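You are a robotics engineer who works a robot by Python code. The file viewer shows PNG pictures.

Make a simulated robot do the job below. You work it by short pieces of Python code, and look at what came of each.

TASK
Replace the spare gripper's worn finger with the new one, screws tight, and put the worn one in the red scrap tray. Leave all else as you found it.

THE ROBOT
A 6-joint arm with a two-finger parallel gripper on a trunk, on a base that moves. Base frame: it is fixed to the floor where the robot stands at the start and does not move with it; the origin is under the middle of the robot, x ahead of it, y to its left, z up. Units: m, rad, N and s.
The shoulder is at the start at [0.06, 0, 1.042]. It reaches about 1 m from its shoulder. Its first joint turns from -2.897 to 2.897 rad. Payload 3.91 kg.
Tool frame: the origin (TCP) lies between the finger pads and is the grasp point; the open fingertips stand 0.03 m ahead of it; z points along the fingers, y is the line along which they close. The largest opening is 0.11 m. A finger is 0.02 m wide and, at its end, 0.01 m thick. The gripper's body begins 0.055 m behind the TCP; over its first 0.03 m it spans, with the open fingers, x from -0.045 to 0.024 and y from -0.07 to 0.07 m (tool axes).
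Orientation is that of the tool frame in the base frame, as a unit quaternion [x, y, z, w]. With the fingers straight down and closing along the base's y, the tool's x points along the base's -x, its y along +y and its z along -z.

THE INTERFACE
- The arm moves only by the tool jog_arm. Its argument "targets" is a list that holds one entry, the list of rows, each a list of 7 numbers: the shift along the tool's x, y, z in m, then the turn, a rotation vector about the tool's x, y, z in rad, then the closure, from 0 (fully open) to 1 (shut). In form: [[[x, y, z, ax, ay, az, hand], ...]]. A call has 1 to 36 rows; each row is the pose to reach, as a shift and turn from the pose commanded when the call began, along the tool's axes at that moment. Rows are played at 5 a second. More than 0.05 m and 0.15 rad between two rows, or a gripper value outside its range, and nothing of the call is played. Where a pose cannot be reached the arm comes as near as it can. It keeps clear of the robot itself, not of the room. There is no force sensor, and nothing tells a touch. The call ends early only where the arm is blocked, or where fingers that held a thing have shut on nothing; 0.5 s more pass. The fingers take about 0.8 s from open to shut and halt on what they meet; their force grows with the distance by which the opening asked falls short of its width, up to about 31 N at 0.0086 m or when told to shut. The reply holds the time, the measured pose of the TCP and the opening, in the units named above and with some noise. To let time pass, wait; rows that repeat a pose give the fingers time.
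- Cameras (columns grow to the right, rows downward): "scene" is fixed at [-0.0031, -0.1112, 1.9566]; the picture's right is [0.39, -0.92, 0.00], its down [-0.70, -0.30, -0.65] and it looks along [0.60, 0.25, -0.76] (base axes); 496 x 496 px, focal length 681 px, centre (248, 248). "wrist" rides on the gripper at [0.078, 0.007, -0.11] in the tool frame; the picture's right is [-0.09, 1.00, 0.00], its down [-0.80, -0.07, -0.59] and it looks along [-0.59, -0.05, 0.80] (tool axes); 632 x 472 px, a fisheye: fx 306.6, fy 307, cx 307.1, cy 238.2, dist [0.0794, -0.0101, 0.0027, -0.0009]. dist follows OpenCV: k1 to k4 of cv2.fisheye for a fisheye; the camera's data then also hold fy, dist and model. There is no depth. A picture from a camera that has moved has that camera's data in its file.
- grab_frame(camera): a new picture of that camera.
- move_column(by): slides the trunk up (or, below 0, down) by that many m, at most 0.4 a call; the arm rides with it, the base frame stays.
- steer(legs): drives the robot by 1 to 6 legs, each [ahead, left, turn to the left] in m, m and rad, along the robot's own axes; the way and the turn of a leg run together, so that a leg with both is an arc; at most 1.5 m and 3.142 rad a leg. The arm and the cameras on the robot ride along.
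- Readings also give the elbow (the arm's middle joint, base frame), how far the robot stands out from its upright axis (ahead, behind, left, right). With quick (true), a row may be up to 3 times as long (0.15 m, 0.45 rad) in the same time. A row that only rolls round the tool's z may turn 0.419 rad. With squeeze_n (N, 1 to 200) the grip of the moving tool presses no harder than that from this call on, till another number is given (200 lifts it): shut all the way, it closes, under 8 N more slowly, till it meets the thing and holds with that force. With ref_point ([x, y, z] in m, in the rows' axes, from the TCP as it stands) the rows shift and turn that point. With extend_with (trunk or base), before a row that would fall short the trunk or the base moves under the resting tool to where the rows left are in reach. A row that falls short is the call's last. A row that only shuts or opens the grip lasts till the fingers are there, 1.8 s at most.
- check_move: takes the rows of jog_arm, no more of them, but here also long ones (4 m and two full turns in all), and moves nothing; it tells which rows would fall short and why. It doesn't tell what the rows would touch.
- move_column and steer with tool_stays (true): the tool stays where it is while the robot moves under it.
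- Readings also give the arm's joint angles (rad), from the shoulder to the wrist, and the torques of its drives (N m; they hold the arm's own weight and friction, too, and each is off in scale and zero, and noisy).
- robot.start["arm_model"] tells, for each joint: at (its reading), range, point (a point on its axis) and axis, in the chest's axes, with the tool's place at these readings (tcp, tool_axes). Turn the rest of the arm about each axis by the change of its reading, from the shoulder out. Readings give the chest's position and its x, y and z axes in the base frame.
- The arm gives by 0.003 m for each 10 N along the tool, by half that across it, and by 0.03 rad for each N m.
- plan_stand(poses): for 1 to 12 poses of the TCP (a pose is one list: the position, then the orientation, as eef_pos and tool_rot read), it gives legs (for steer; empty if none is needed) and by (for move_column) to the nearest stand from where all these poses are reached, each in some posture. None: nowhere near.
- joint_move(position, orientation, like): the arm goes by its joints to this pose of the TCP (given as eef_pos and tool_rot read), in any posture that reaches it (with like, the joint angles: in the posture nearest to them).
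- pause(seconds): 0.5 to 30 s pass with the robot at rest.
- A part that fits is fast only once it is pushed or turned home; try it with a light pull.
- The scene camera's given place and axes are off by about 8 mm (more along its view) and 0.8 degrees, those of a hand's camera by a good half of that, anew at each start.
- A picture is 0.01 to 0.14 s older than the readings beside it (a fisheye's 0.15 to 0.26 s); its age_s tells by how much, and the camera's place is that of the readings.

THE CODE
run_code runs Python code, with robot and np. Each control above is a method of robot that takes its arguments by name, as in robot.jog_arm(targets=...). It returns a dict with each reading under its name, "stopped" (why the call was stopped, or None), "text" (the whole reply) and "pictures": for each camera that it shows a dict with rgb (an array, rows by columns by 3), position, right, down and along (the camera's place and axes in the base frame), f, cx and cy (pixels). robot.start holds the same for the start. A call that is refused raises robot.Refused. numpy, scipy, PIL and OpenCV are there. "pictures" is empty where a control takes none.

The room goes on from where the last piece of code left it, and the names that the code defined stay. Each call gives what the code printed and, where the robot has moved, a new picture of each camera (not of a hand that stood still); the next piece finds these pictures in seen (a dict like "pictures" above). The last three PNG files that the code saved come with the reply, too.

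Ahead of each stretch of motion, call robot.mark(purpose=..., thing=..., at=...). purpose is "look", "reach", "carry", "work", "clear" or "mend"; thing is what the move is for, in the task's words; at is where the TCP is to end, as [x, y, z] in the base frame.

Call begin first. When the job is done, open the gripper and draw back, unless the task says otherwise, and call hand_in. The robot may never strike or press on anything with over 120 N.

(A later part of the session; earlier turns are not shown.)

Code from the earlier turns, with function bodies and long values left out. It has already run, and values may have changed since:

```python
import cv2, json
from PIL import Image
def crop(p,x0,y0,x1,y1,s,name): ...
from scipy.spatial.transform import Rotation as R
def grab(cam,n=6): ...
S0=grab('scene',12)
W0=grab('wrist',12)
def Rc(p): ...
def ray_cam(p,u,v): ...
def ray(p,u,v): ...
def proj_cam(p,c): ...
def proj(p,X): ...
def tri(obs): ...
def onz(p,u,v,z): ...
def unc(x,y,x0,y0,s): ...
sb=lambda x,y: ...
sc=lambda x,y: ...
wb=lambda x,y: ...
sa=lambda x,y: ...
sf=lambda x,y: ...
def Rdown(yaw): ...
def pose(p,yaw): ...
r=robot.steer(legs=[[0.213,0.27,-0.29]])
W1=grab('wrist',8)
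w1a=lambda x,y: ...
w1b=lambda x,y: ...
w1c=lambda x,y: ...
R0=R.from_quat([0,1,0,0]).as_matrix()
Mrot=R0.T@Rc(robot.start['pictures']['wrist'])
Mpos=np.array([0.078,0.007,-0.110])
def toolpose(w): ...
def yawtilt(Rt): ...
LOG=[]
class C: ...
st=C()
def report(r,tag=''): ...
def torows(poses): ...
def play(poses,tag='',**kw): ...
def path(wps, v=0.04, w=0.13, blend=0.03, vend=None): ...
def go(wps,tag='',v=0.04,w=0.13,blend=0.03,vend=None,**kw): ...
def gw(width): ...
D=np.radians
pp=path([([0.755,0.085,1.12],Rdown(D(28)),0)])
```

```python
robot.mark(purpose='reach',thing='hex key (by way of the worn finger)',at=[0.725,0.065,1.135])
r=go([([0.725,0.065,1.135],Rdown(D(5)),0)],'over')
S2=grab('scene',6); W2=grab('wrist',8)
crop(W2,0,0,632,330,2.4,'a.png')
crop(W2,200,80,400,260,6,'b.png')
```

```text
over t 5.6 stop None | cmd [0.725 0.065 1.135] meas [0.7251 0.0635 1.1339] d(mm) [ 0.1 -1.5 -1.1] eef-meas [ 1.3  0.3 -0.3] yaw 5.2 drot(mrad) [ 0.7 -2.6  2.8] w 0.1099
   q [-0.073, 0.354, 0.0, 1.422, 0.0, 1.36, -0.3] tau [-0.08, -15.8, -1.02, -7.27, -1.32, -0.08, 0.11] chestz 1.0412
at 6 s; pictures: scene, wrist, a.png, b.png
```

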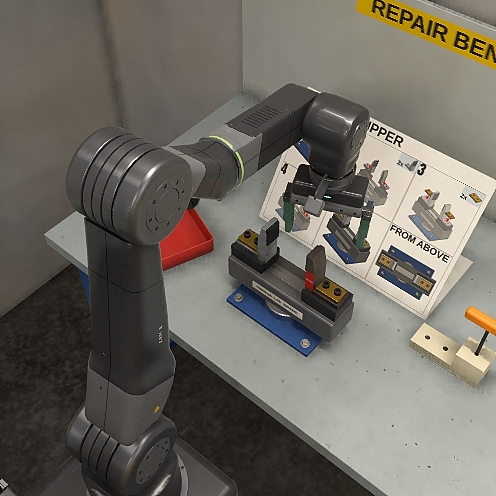

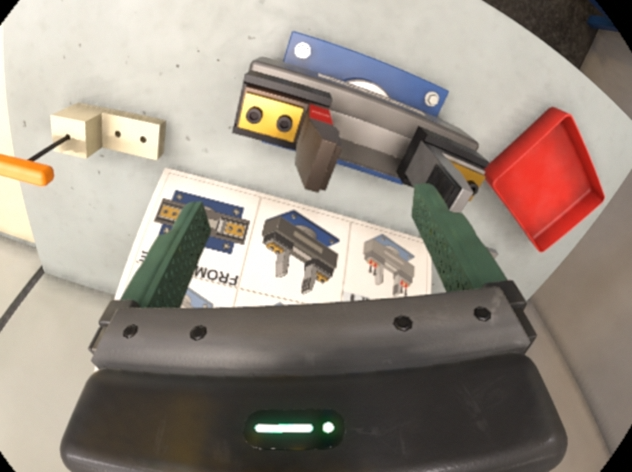

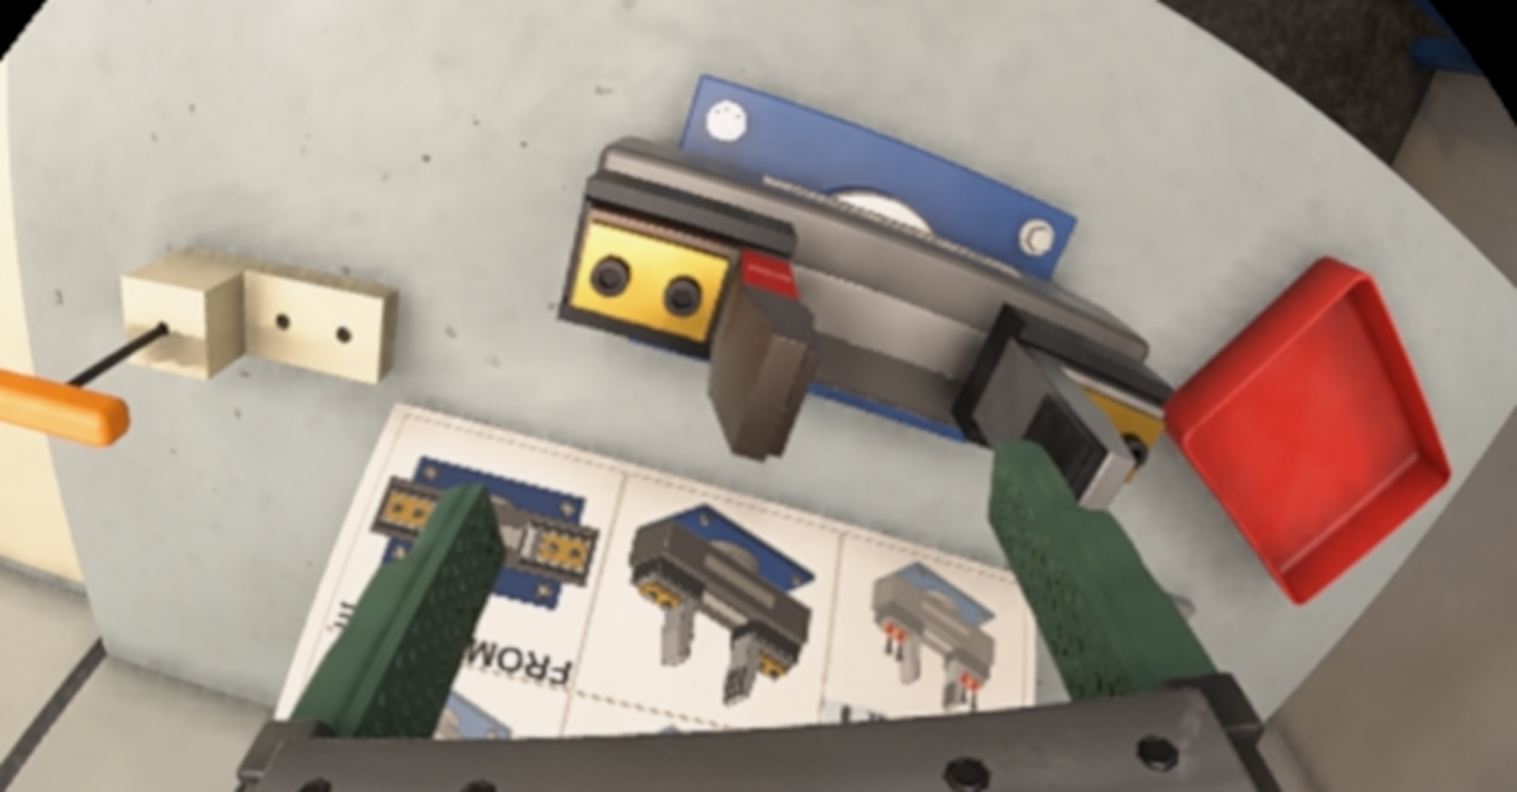

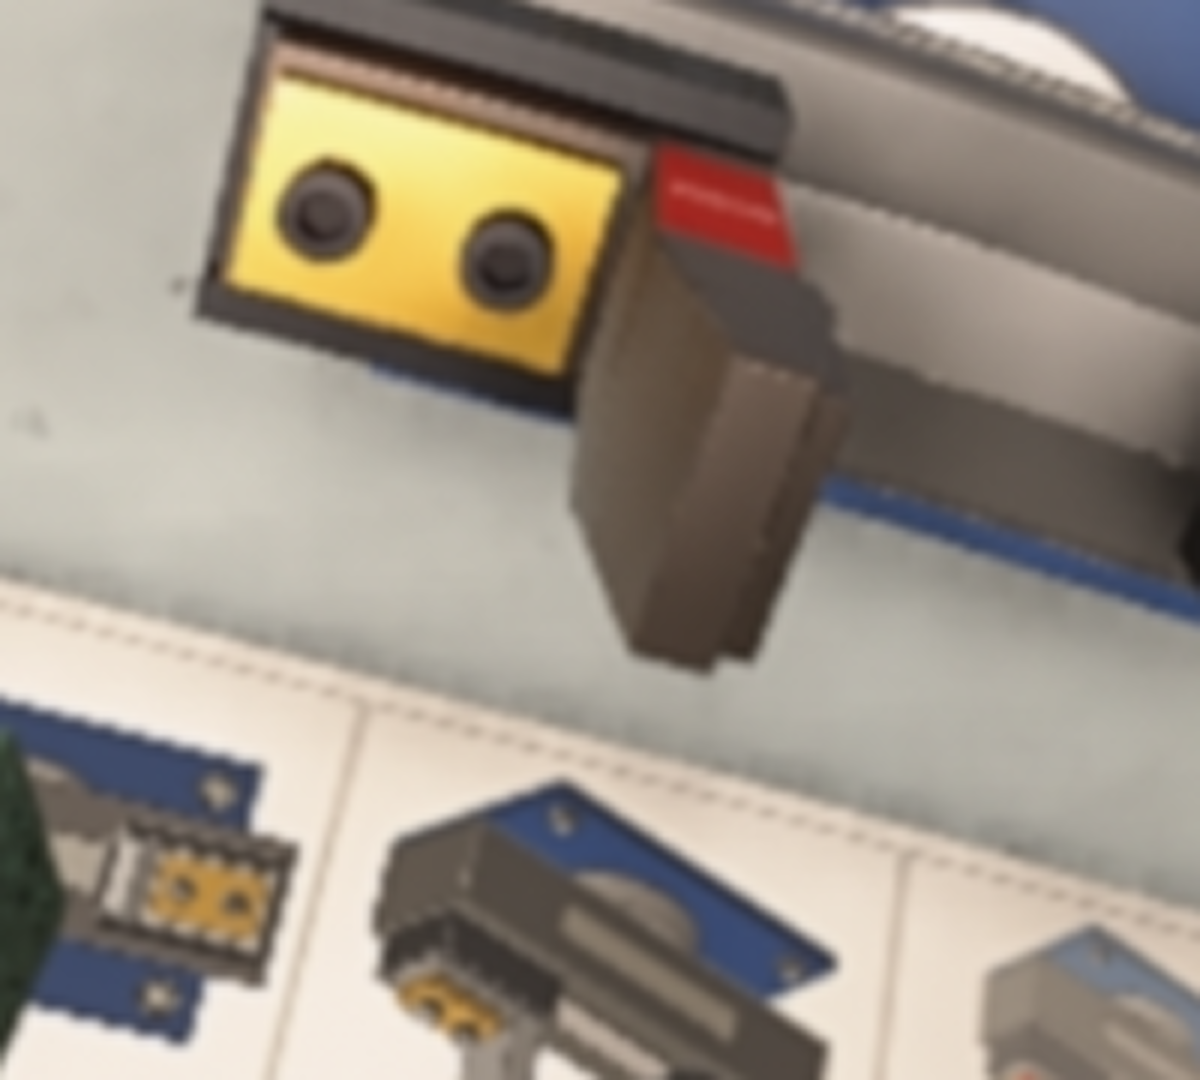

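```python
w2b=lambda x,y:unc(x,y,200,80,6); w2a=lambda x,y:unc(x,y,0,0,2.4)
for k,o in {'s_out':[(S0,sb(893,635)),(W2,w2b(321,217))],'s_in':[(S0,sb(814,582)),(W2,w2b(506,268))],
'p_fo':[(S0,sb(897,714)),(W2,w2b(277,73))],'p_bo':[(S0,sb(966,637)),(W2,w2b(222,283))],'wtop':[(S0,sb(716,418)),(W2,w2b(738,360))],
'hole1':[(S0,sc(299,379)),(W0,wb(428,433)),(W2,w2a(343,334))],'keyhole':[(S0,sc(692,515)),(W0,wb(217,453)),(W2,w2a(163,328))]}.items(): print(k,*tri(o))
def zoom(p,c,h,s,gam=1.0,lo=0,hi=255,pts=None,lines=None):
    im=p['rgb'].astype(np.float32); x0,y0=int(round(c[0]))-h,int(round(c[1]))-h
    M=np.array([[1/s,0,x0-.5+.5/s],[0,1/s,y0-.5+.5/s]])
    z=cv2.warpAffine(im,M,(int(2*h*s),int(2*h*s)),flags=cv2.INTER_CUBIC|cv2.WARP_INVERSE_MAP)
    z=(np.clip((z-lo)/(hi-lo),0,1)**gam*255).astype(np.uint8).copy()
    f=lambda q:(np.array(q)-[x0,y0]+.5)*s-.5
    for q in (pts if pts is not None else []): cv2.drawMarker(z,tuple(int(round(a)) for a in f(q)),(0,255,0),cv2.MARKER_CROSS,10,1)
    for l in (lines or []): cv2.polylines(z,[np.round(f(l)*16).astype(np.int32)],False,(0,255,255),1,cv2.LINE_AA,4)
    cv2.putText(z,f'{x0},{y0} x{s}',(3,14),cv2.FONT_HERSHEY_SIMPLEX,0.45,(255,0,255),1)
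    return z
def save(ims,name,cols=None):
    if isinstance(ims,np.ndarray): ims=[ims]
    cols=cols or len(ims); H=max(i.shape[0] for i in ims); Wd=max(i.shape[1] for i in ims); rows=-(-len(ims)//cols)
    o=np.zeros((rows*H,cols*Wd,3),np.uint8)
    for k,i in enumerate(ims): o[k//cols*H:k//cols*H+i.shape[0],k%cols*Wd:k%cols*Wd+i.shape[1]]=i
    Image.fromarray(o).save(name)
W2=grab('wrist',24)
save([zoom(W2,w2b(321,217),12,24,1,20,130),zoom(W2,w2b(506,268),12,24,1,20,130)],'a.png')
crop(S2,260,80,400,260,6,'b.png')
```

```text
s_out [0.7012 0.0242 1.0241] [0.6, 0.6]
s_in [0.707  0.0466 1.0271] [0.4, 0.4]
p_fo [0.6856 0.0178 1.0144] [1.3, 1.3]
p_bo [0.7115 0.0091 1.0179] [1.6, 1.6]
wtop [0.6976 0.0722 1.0887] [0.8, 0.8]
hole1 [ 0.7586 -0.1438  0.8871] [7.2, 5.2, 4.4]
keyhole [ 0.7319 -0.2296  0.9252] [5.8, 4.0, 3.4]
at 6 s; pictures: a.png, b.png
```

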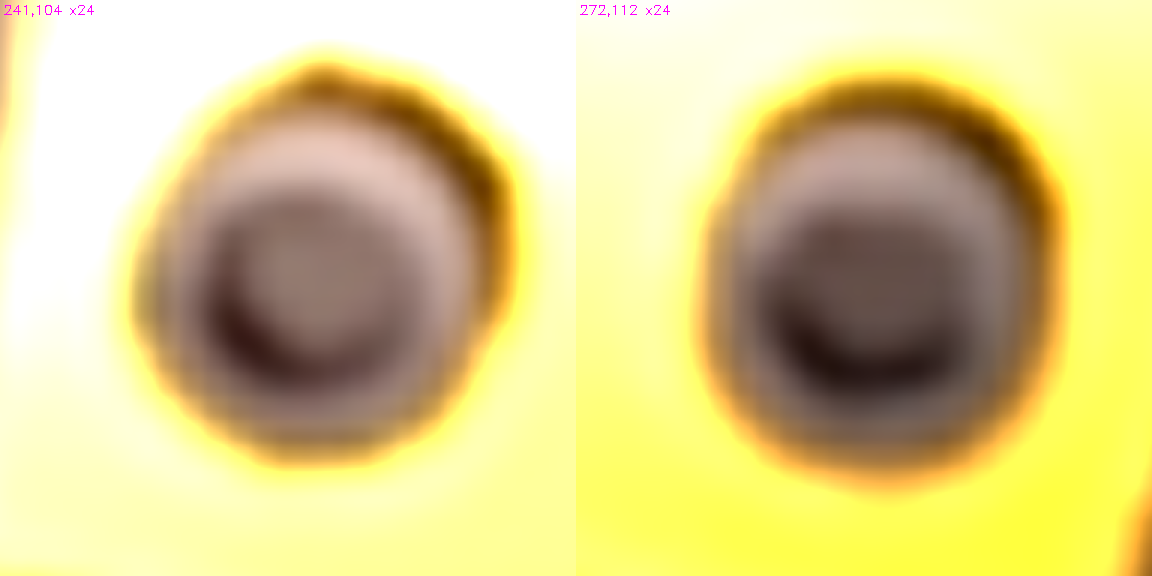

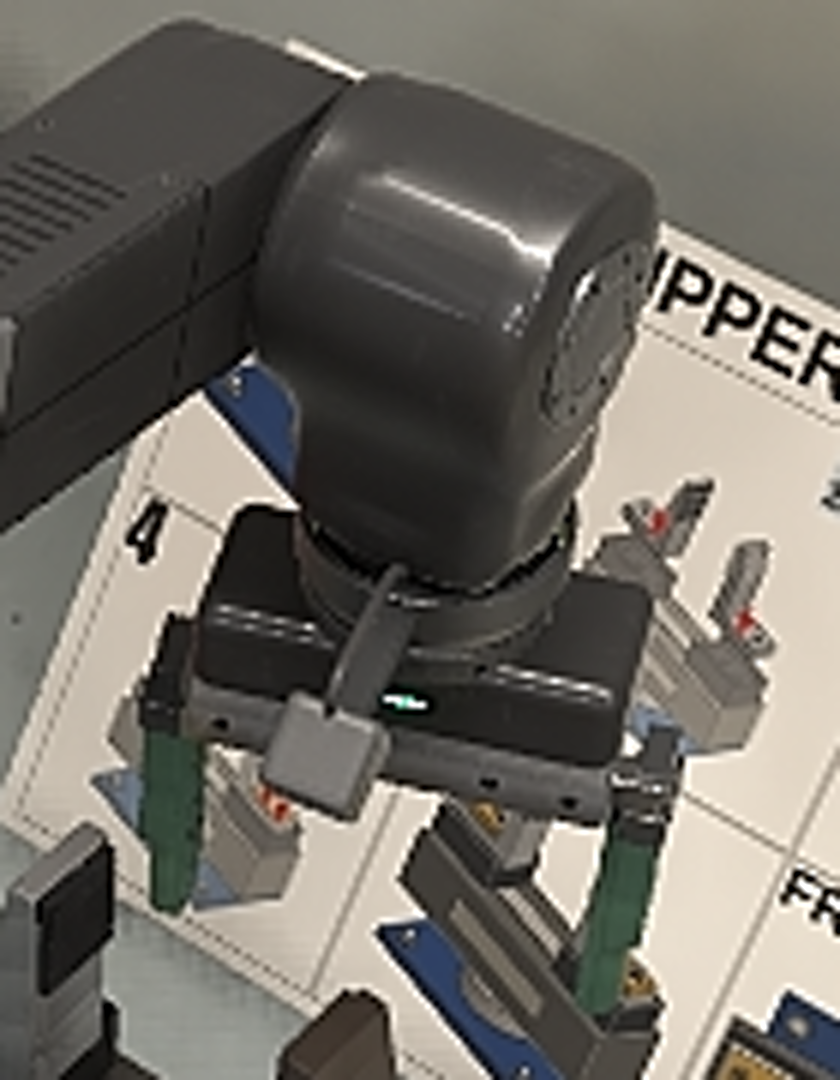

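```python
robot.mark(purpose='look',thing="worn finger's screws",at=[0.707,0.022,1.062])
r=go([([0.713,0.038,1.125],Rdown(D(55)),0),([0.707,0.022,1.062],Rdown(D(73)),0)],'screws')
S3=grab('scene',6); W3=grab('wrist',24)
crop(W3,0,0,632,330,2.4,'a.png')
crop(W3,220,90,400,290,6,'b.png')
```

```text
screws t 9.1 stop None | cmd [0.707 0.022 1.062] meas [0.7059 0.0211 1.0633] d(mm) [-1.1 -0.9  1.3] eef-meas [ 0.7  0.7 -1.2] yaw 73.0 drot(mrad) [ 0.4  5.4 -0.2] w 0.1099
   q [0.03, 0.426, 0.0, 1.546, -0.002, 1.171, -1.587] tau [-0.39, -17.68, -1.03, -6.64, -1.24, 0.05, 0.1] chestz 1.0412
at 9 s; pictures: scene, wrist, a.png, b.png
```

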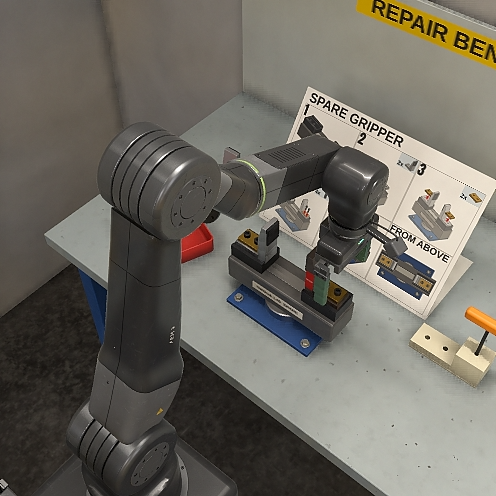

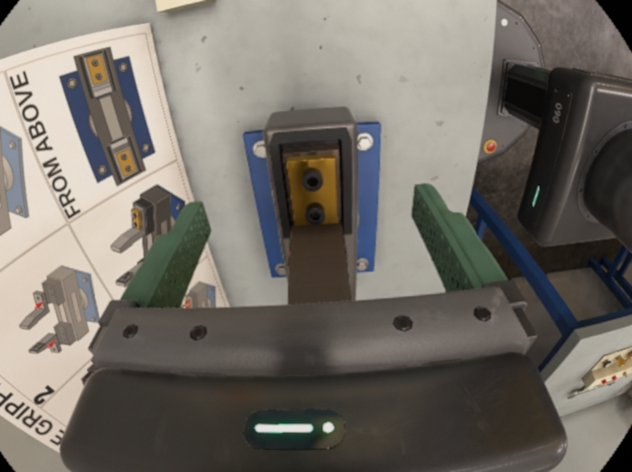

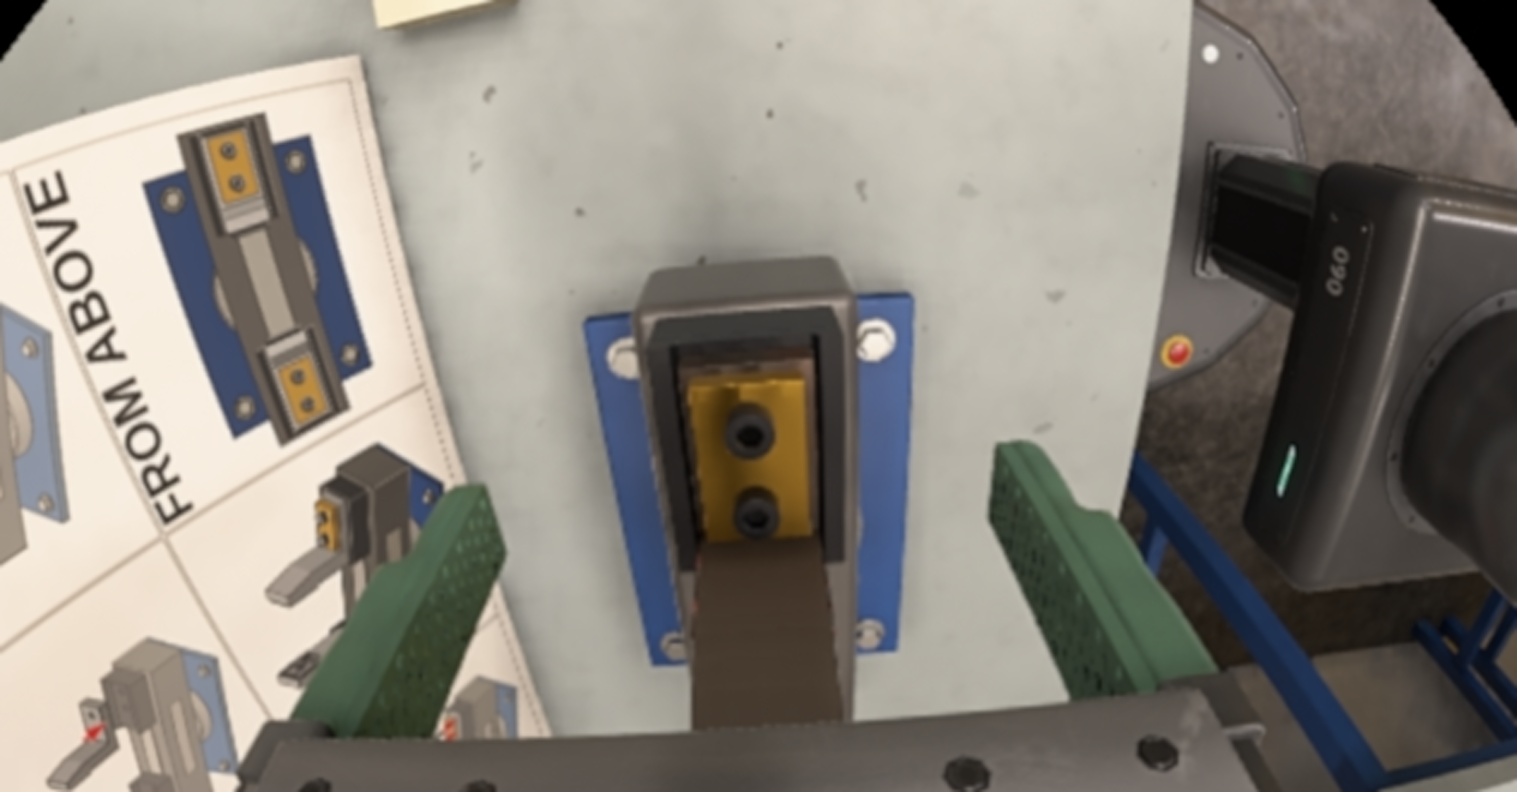

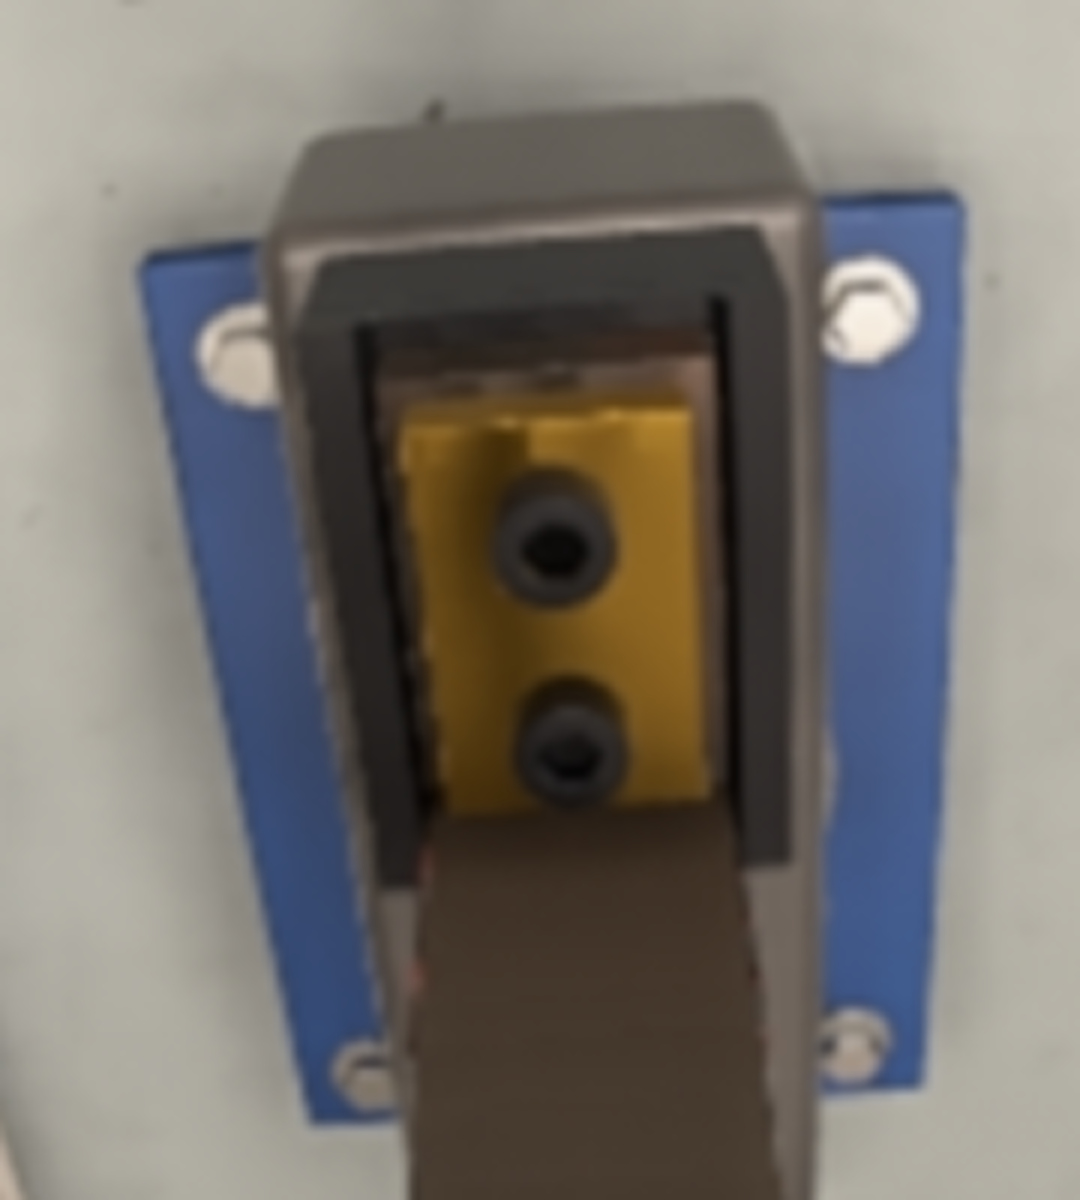

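```python
robot.mark(purpose='reach',thing='hex key',at=[0.733,-0.229,1.085])
r=go([([0.71,-0.05,1.09],Rdown(D(73)),0.1),([0.733,-0.229,1.085],Rdown(D(73)),gw(0.06))],'overkey')
S4=grab('scene',6); W4=grab('wrist',16)
crop(W4,0,0,632,330,2.4,'a.png')
crop(W4,220,60,400,260,6,'b.png')
w3b=lambda x,y:unc(x,y,220,90,6)
save([zoom(W3,w3b(555,548),13,22,1,5,90),zoom(W3,w3b(572,755),13,22,1,5,90)],'c.png')
```

```text
overkey t 12.7 stop None | cmd [ 0.733 -0.229  1.085] meas [ 0.7319 -0.23    1.0867] d(mm) [-1.1 -1.   1.7] eef-meas [-0.   0.3  1.3] yaw 73.1 drot(mrad) [0.4 2.6 1. ] w 0.0591
   q [0.421, 0.773, 0.0, 0.915, -0.002, 1.452, -1.981] tau [-0.5, -26.26, -0.99, -7.96, -1.29, 0.03, 0.12] chestz 1.0425
at 13 s; pictures: scene, wrist, a.png, b.png, c.png
```

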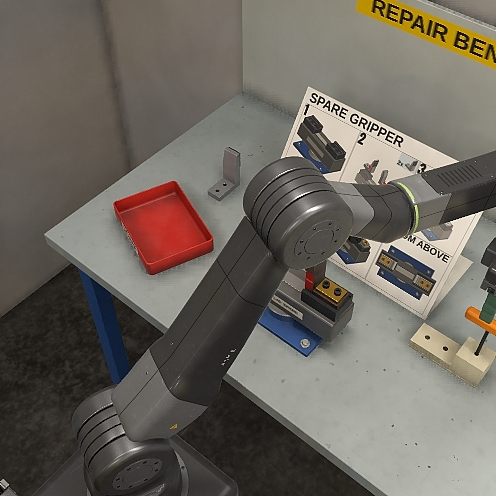

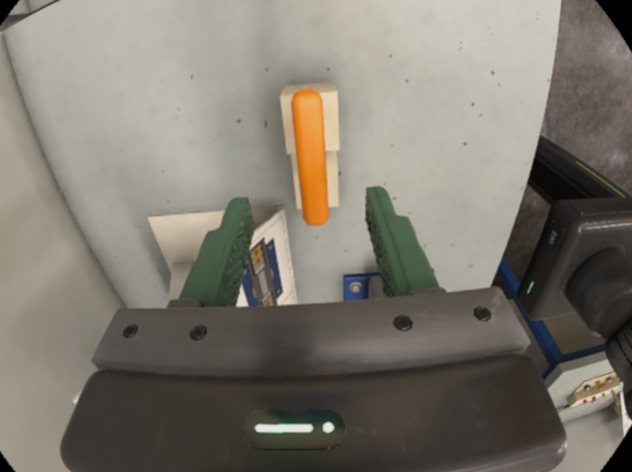

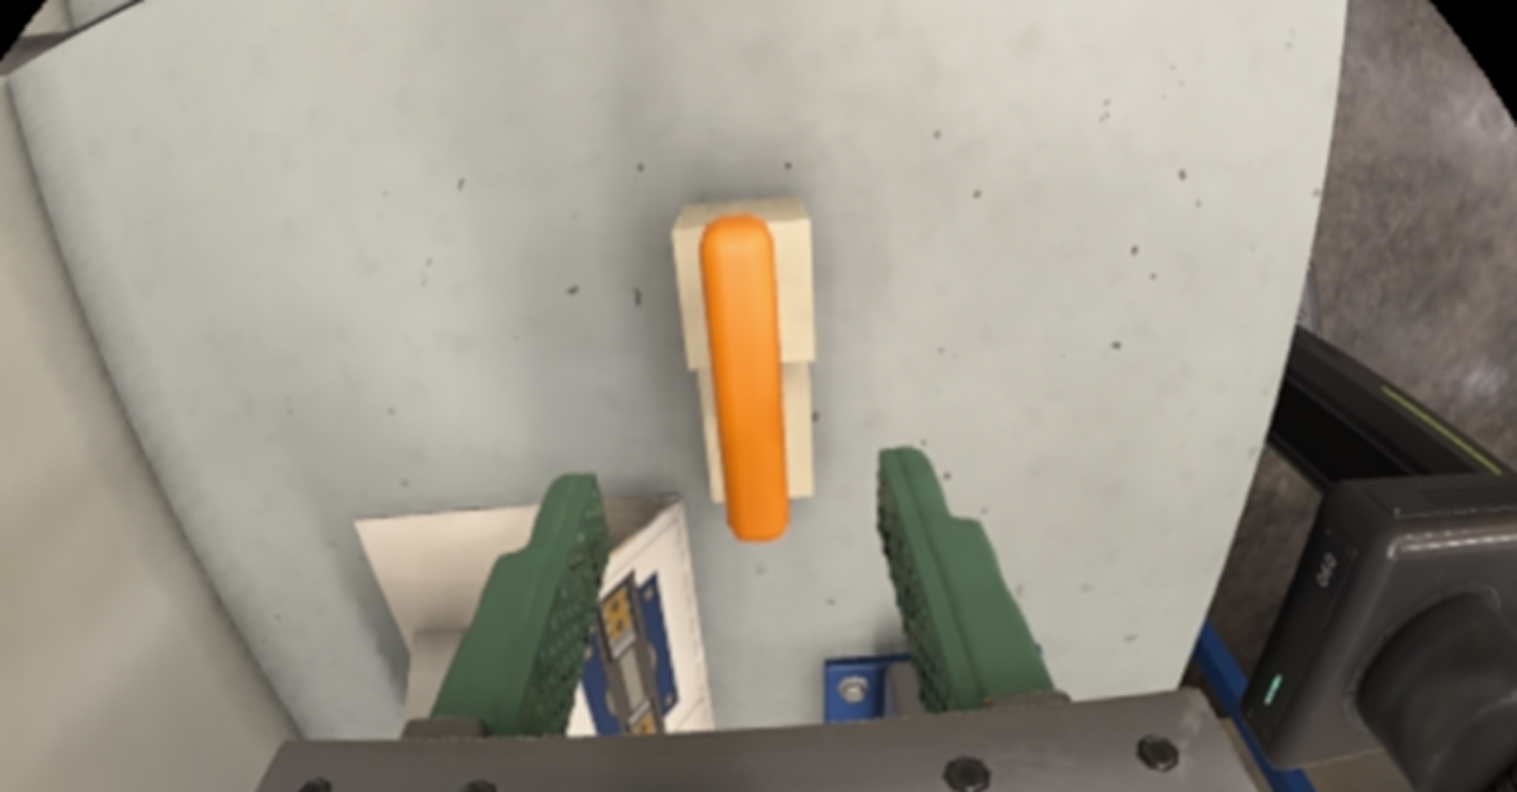

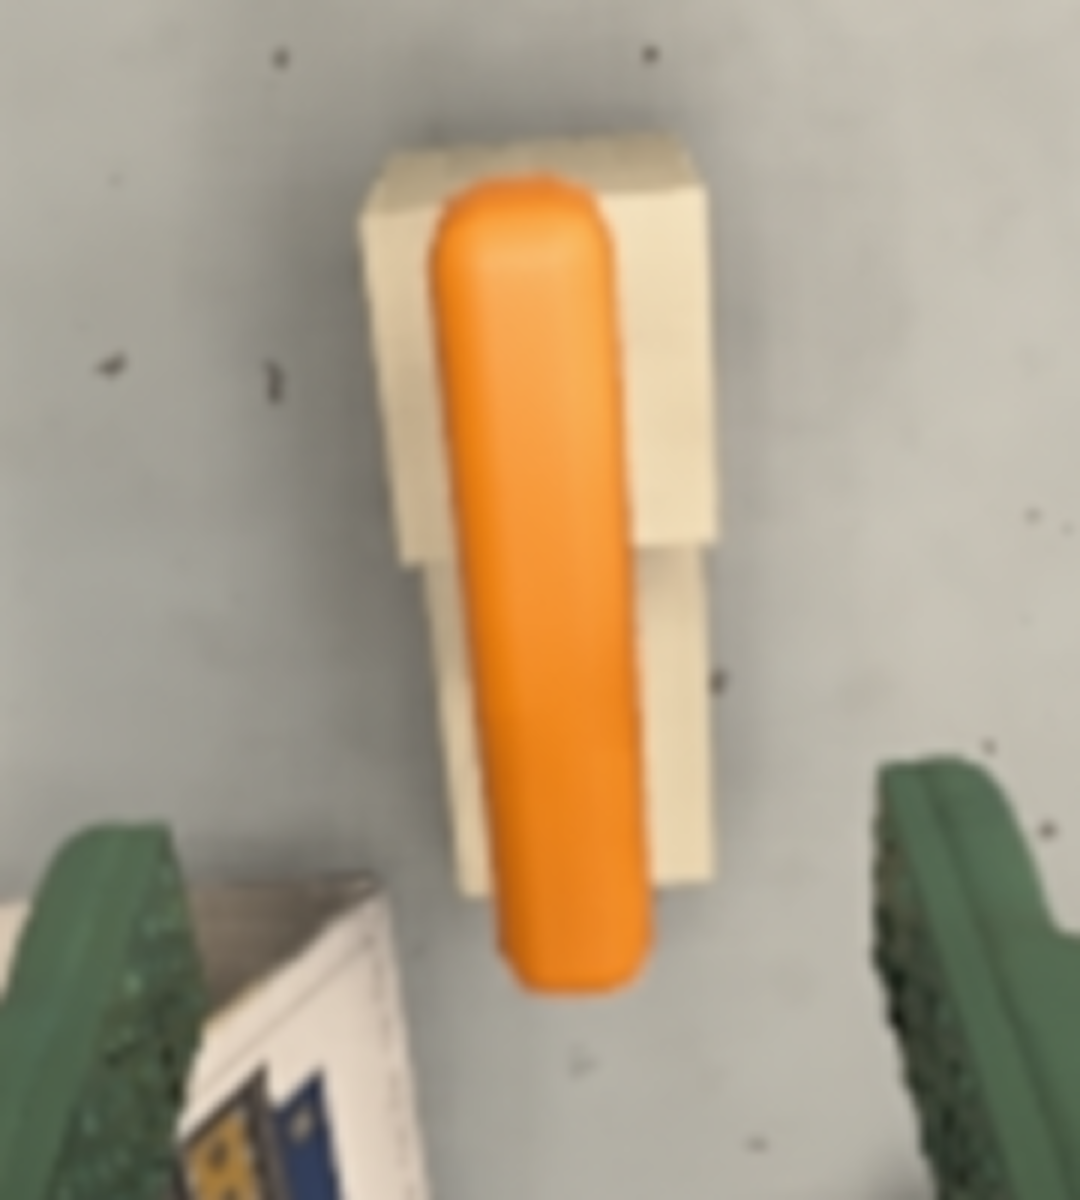

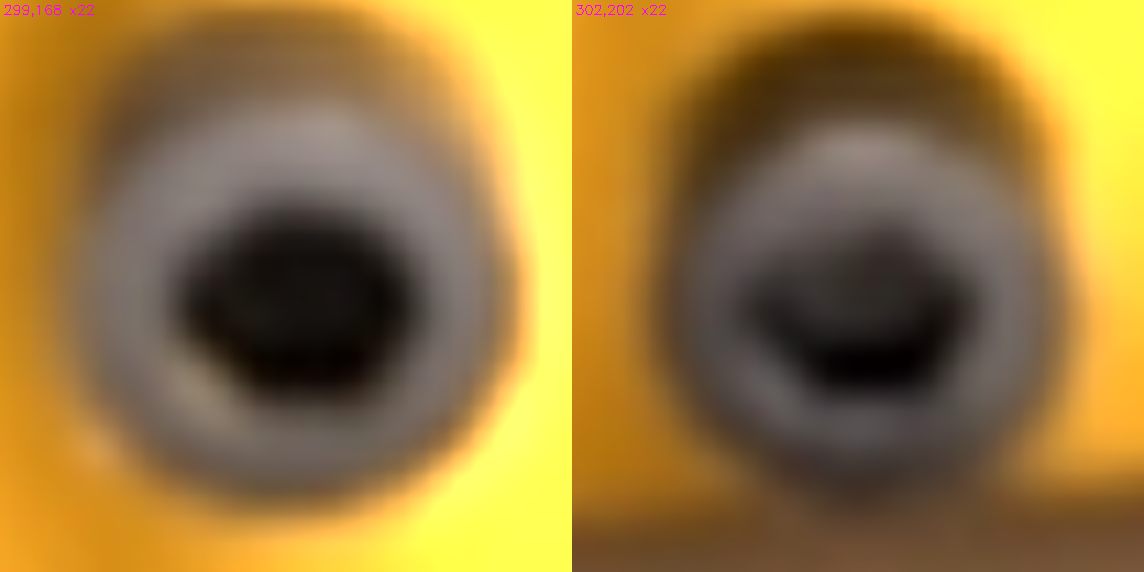

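```python
from scipy import ndimage as ndi
from scipy.optimize import least_squares
def specks(p,thr=5):
    im=p['rgb'].astype(np.float32); g=im.mean(2); fish='dist' in p
    bg=ndi.median_filter(g,11); d=ndi.gaussian_filter(bg-g,0.9)
    bgc=np.stack([ndi.median_filter(im[...,i],11) for i in range(3)],2)
    sat=bgc.max(2)-bgc.min(2)
    ys,xs=np.nonzero((d==ndi.maximum_filter(d,7))&(d>thr)&(bg>110)&(sat<26))
    out=[]; yy,xx=np.mgrid[-6:7,-6:7]; rr=np.hypot(xx,yy)
    for y,x in zip(ys,xs):
        if y<7 or x<7 or y>=g.shape[0]-7 or x>=g.shape[1]-7: continue
        P=g[y-6:y+7,x-6:x+7]; m=(rr>4)&(rr<6.2); A=np.c_[np.ones(m.sum()),xx[m],yy[m]]
        c=np.linalg.lstsq(A,P[m],rcond=None)[0]
        if np.std(P[m]-A@c)>(1.6 if fish else 2.6): continue
        E=ndi.gaussian_filter(c[0]+c[1]*xx+c[2]*yy-P,0.6); w=np.clip(E-0.25*E[rr<3].max(),0,None)*(rr<4.2)
        out.append((x+(w*xx).sum()/w.sum(),y+(w*yy).sum()/w.sum(),d[y,x]))
    return np.array(out)
V={'S':S0,'W0':W0,'W1':W1,'W2':W2,'W3':W3,'W4':W4}
SP={k:specks(p) for k,p in V.items()}
import matplotlib; matplotlib.use('Agg'); import matplotlib.pyplot as plt
plt.figure(figsize=(14,9))
for (k,s),mk in zip(SP.items(),'o+x^sv'):
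    X=np.array([onz(V[k],u,v,0.868) for u,v,_ in s]); plt.scatter(-X[:,1],X[:,0],s=s[:,2]*3,marker=mk,label=k,alpha=.6); print(k,len(s))
plt.legend(); plt.xlim(-.6,.5); plt.ylim(.4,1.15); plt.gca().set_aspect(1); plt.tight_layout(); plt.savefig('a.png')
```

```text
Traceback (most recent call last):
  File "code12", line 21, in <module>
    import matplotlib; matplotlib.use('Agg'); import matplotlib.pyplot as plt
    ^^^^^^^^^^^^^^^^^
ModuleNotFoundError: No module named 'matplotlib'
at 13 s; pictures: none, as the robot has not moved
```

```python
im=np.full((1000,1500,3),255,np.uint8)
for j,((k,s),col) in enumerate(zip(SP.items(),[(0,0,0),(255,0,0),(0,160,0),(0,0,255),(255,0,255),(0,180,180)])):
    X=np.array([onz(V[k],u,v,0.868) for u,v,_ in s]); print(k,len(s))
    for x,a in zip(X,s[:,2]): cv2.drawMarker(im,(int((0.6-x[1])*1350),int((1.13-x[0])*1350)),col,j,int(6+a/3),1)
save(im,'a.png')
```

```text
S 31
W0 12
W1 11
W2 13
W3 7
W4 26
at 13 s; pictures: a.png
```

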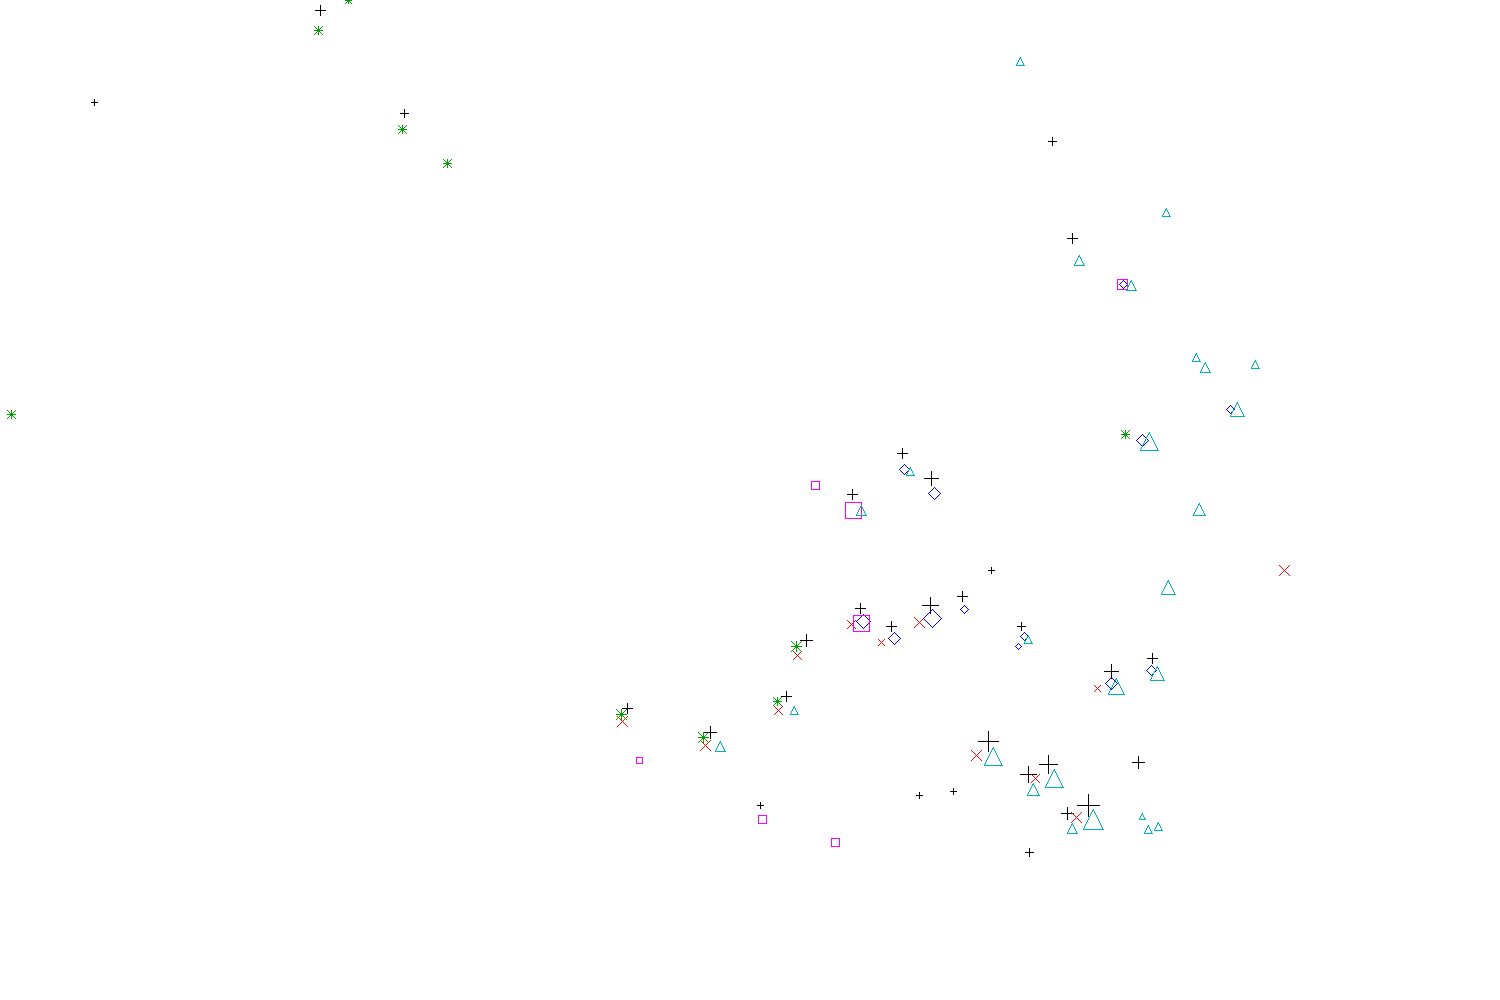

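```python
from scipy.sparse import lil_matrix
cal=C(); cal.m=np.zeros(6); cal.s=np.zeros(6); cal.zt=0.872; cal.v={}
def fix(p,key=None,m=None,s=None,dv=None):
    q=dict(p)
    if 'dist' in p:
        m=cal.m if m is None else m
        if dv is None: dv=cal.v.get(key,np.zeros(6))
        if '_tp' not in p: a,b=toolpose(p); p['_tp']=(a,b.as_matrix())
        tp,Rt=p['_tp']; tp=tp+dv[:3]; Rt=R.from_rotvec(dv[3:]).as_matrix()@Rt
        q['position']=tp+Rt@(Mpos+m[:3]); M=Rt@R.from_rotvec(m[3:]).as_matrix()@Mrot; q['tp']=tp; q['tR']=Rt
    else:
        s=cal.s if s is None else s
        q['position']=p['position']+s[:3]; M=R.from_rotvec(s[3:]).as_matrix()@Rc(p)
    q['right'],q['down'],q['along']=M.T
    return q
w4b=lambda x,y:unc(x,y,220,60,6)
PT={'hole1':{'S':sc(299,379),'W0':wb(428,433),'W2':w2a(343,334),'W1':w1a(151,837)},
'hole2':{'S':sc(443,469),'W0':wb(358,416),'W2':w2a(282.5,321)},
'blk_fr':{'S':sc(748,657),'W0':wb(160,399),'W2':w2a(122,277),'W4':w4b(706,186)},
'blk_fl':{'S':sc(527,513),'W0':wb(246,420),'W2':w2a(206,290),'W4':w4b(717,541)},
'blk_bl':{'S':sc(636,371),'W0':wb(284,500),'W2':w2a(209,378),'W4':w4b(402,565)},
'low_fl':{'S':sc(161,399),'W0':wb(460,402),'W2':w2a(386,295),'W4':w4b(714,879)},
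'low_bl':{'S':sc(276,261),'W0':wb(479,482),'W2':w2a(379,382),'W4':w4b(461,897),'W3':w2a(378,28)},
's_out':{'S':sb(893,635),'W2':unc(305,292,241,104,24),'W3':unc(298,303,299,168,22)},
's_in':{'S':sb(814,582),'W2':unc(866-576,303,272,112,24),'W3':unc(860-572,305,302,202,22)},
'p_fo':{'S':sb(897,714),'W2':w2b(277,73),'W3':w3b(693,406)},'p_bo':{'S':sb(966,637),'W2':w2b(222,283),'W3':w3b(405,426)},
'nf_h1':{'S':sa(821,426),'W1':w1b(407,238)},'nf_h2':{'S':sa(873,382),'W1':w1b(419,365)},
'sL_out':{'S':sb(261,233),'W1':w1a(648,610)},
'blueR':{'S':sb(678,1085),'W0':wb(703,155),'W1':w1a(259,264),'W2':w2a(701,75),'W3':w3b(965,202)},
'blueL':{'S':sb(116,693),'W0':wb(1243,250),'W1':w1a(838,100),'W2':w2a(1078,218),'W3':w3b(922,1087)}}
def cluster(tol,thr=3):
    cl=[]
    for k in sorted(V,key=lambda k:k!='W4'):
        if k not in SP: SP[k]=specks(V[k],thr if k!='S' else 4)
        q=fix(V[k],k)
        for u,v,a in SP[k]:
            X=onz(q,u,v,cal.zt)
            if not(0.35<X[0]<1.3 and abs(X[1])<0.7) or (k!='S' and np.linalg.norm(X-q['position'])>0.72): continue
            ds=[np.linalg.norm(c['X']-X) for c in cl]
            if ds and min(ds)<tol and k not in cl[np.argmin(ds)]['o']: cl[np.argmin(ds)]['o'][k]=(u,v)
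            else: cl.append({'X':X,'o':{k:(u,v)}})
    return [c for c in cl if len(c['o'])>1]
EXTRA=[]
def BA(cl,sp=0.0006,sr=0.0015,verbose=True):
    wk=[k for k in V if k!='S']; names=list(PT)
    X0=[tri([(fix(V[k],k),uv) for k,uv in PT[n].items()])[0] for n in names]
    x0=np.r_[cal.m,cal.s,cal.zt,np.concatenate([cal.v.get(k,np.zeros(6)) for k in wk]),np.ravel(X0),np.ravel([c['X'][:2] for c in cl])]
    a=13+6*len(wk); b=a+3*len(names); allo=[PT[n] for n in names]+[c['o'] for c in cl]
    idx={k:[i for i,o in enumerate(allo) if k in o] for k in V}; uv={k:np.array([allo[i][k] for i in idx[k]]) for k in V}
    def res(x,det=False):
        Xs=np.r_[x[a:b].reshape(-1,3),np.c_[x[b:].reshape(-1,2),np.full(len(cl),x[12])]]; out=[]; dd={}
        for k in V:
            if not idx[k]: continue
            q=fix(V[k],m=x[:6],s=x[6:12],dv=None if k=='S' else x[13+6*wk.index(k):][:6])
            e=proj(q,Xs[idx[k]])-uv[k]; dd[k]=e; e=e/0.3; n=np.linalg.norm(e,axis=1,keepdims=True)+1e-9
            out.append((e*np.sqrt(4*np.log1p(n*n/4))/n).ravel())
        if det: return dd,Xs
        out+= [x[:6]/np.r_[[.003]*3,[.006]*3],x[6:12]/np.r_[[.008]*3,[.012]*3],x[13:a]/np.tile(np.r_[[sp]*3,[sr]*3],len(wk))]+[f(x[:6]) for f in EXTRA]
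        return np.concatenate(out)
    o=least_squares(res,x0,x_scale=0.001,max_nfev=80); x=o.x
    cal.m,cal.s,cal.zt=x[:6],x[6:12],x[12]; cal.v={k:x[13+6*i:][:6] for i,k in enumerate(wk)}
    dd,Xs=res(x,True); cal.X=dict(zip(names,Xs)); cal.specks=Xs[len(names):]; sd=np.sqrt(np.diag(np.linalg.inv(o.jac.T@o.jac)))
    print('cost',o.cost,'n',len(cl),'m',np.round(cal.m*1e3,1),'sd',np.round(sd[:6]*1e3,1),'\n s',np.round(cal.s*1e3,1),'zt',cal.zt,sd[12])
    if verbose:
        for k in dd: print(k,len(dd[k]),'med err %.2f'%np.median(np.linalg.norm(dd[k],axis=1)),np.round(cal.v.get(k,np.zeros(6))*1e3,1))
        for i,n in enumerate(names): print(n,Xs[i],np.round(sd[a+3*i:][:3]*1e3,1),{k:round(float(np.linalg.norm(dd[k][idx[k].index(i)])),1) for k in PT[n]})
BA(cluster(0.012),verbose=False)
SP={}
BA(cluster(0.004))
```

```text
cost 68.65268072864133 n 25 m [ 4.2  2.2  0.3  6.3 -4.5  5.3] sd [0.9 0.9 2.8 1.1 1.4 1.9] 
 s [-12.   -1.2   1.7   0.4   3.2  -4.7] zt 0.8626074258186027 0.0030060078125584977
cost 85.23333034093588 n 46 m [ 4.1  1.9  0.2  6.1 -4.9  4.9] sd [0.9 0.9 2.8 1.  1.1 1.9] 
 s [-11.5  -2.1   1.2   1.2   3.   -4.7] zt 0.8627334441825166 0.0029564320862630927
S 51 med err 0.15 [0. 0. 0. 0. 0. 0.]
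W0 27 med err 0.17 [-0.4 -0.3 -0.  -0.1  0.9 -1.1]
W1 17 med err 0.17 [ 0.1 -0.3  0.2 -1.4 -0.3 -0.9]
W2 35 med err 0.13 [ 0.2  0.8  0.9  1.9 -0.1  0.9]
W3 16 med err 0.10 [ 0.5 -0.5 -0.7 -0.6 -0.4  0.1]
W4 31 med err 0.10 [-0.3  0.3 -0.4  0.6 -0.6  0.6]
hole1 [ 0.7533 -0.1483  0.8845] [0.9 0.9 3. ] {'S': 0.2, 'W0': 0.1, 'W2': 0.1, 'W1': 0.2}
hole2 [ 0.7422 -0.1843  0.8846] [0.9 1.  3.1] {'S': 0.0, 'W0': 0.1, 'W2': 0.0}
blk_fr [ 0.6948 -0.253   0.9215] [1. 1. 3.] {'S': 0.2, 'W0': 1.0, 'W2': 0.8, 'W4': 0.7}
blk_fl [ 0.7113 -0.2006  0.9212] [0.9 0.9 3. ] {'S': 0.7, 'W0': 1.3, 'W2': 0.5, 'W4': 0.1}
blk_bl [ 0.7582 -0.2157  0.9216] [0.9 0.9 3. ] {'S': 0.3, 'W0': 0.6, 'W2': 0.5, 'W4': 0.5}
low_fl [ 0.7367 -0.1197  0.8831] [0.8 0.8 3. ] {'S': 0.2, 'W0': 0.4, 'W2': 1.6, 'W4': 0.0}
low_bl [ 0.7841 -0.1353  0.8843] [0.8 0.8 3. ] {'S': 0.2, 'W0': 0.9, 'W2': 1.3, 'W4': 0.2, 'W3': 0.0}
s_out [0.7033 0.0221 1.0036] [0.7 0.7 3. ] {'S': 0.3, 'W2': 0.1, 'W3': 0.1}
s_in [0.7109 0.0458 1.0034] [0.7 0.7 3. ] {'S': 0.1, 'W2': 0.1, 'W3': 0.0}
p_fo [0.6855 0.0159 0.9954] [0.7 0.7 3. ] {'S': 0.6, 'W2': 0.1, 'W3': 0.0}
p_bo [0.7134 0.0062 0.9975] [0.7 0.7 3. ] {'S': 0.2, 'W2': 0.3, 'W3': 0.3}
nf_h1 [0.9617 0.3759 0.8762] [1.2 0.8 3.3] {'S': 0.3, 'W1': 0.2}
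nf_h2 [0.9848 0.3685 0.877 ] [1.3 0.8 3.2] {'S': 0.1, 'W1': 0.1}
sL_out [0.7658 0.2201 1.003 ] [0.7 0.8 2.9] {'S': 0.1, 'W1': 0.1}
blueR [0.6388 0.0474 0.8713] [0.8 0.8 3. ] {'S': 0.2, 'W0': 0.5, 'W1': 0.4, 'W2': 0.3, 'W3': 0.5}
blueL [0.6979 0.2371 0.8706] [0.8 0.7 3. ] {'S': 0.6, 'W0': 0.1, 'W1': 0.2, 'W2': 0.2, 'W3': 0.3}
at 13 s; pictures: none, as the robot has not moved
```

```python
def toolcam(p=None,m=None):
    m=cal.m if m is None else m
    q=dict(p or W0); q['position']=Mpos+m[:3]; q['right'],q['down'],q['along']=(R.from_rotvec(m[3:]).as_matrix()@Mrot).T; return q
ims=[]
for Wk,w in [(W3,0.1099),(W4,0.0591)]:
    q=toolcam(Wk)
    for s in(-1,1):
        L=[proj(q,np.array([[.01,s*w/2,0],[.01,s*w/2,.03],[-.01,s*w/2,.03],[-.01,s*w/2,0]])),proj(q,np.array([[.01,s*w/2,.03],[.01,s*(w/2+.01),.03]]))]
        ims.append(zoom(Wk,proj(q,np.array([0,s*w/2,.028])),28,11,0.7,lines=L))
save(ims,'a.png',2)
F={k:fix(p,k) for k,p in V.items()}
print(tri([(F['S'],sc(692,517)),(F['W0'],wb(217,453)),(F['W2'],w2a(163,328))]))
print((cal.X['blk_fr']+cal.X['blk_bl'])/2)
save([zoom(W2,(45,155),45,7),zoom(W0,(40,290),45,7),zoom(S0,(466,340),45,7),zoom(W4,(310,157),79,4)],'b.png',2)
```

```text
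(array([ 0.7259, -0.2348,  0.9229]), [1.4, 1.2, 0.8])
[ 0.7265 -0.2343  0.9215]
at 13 s; pictures: a.png, b.png
```

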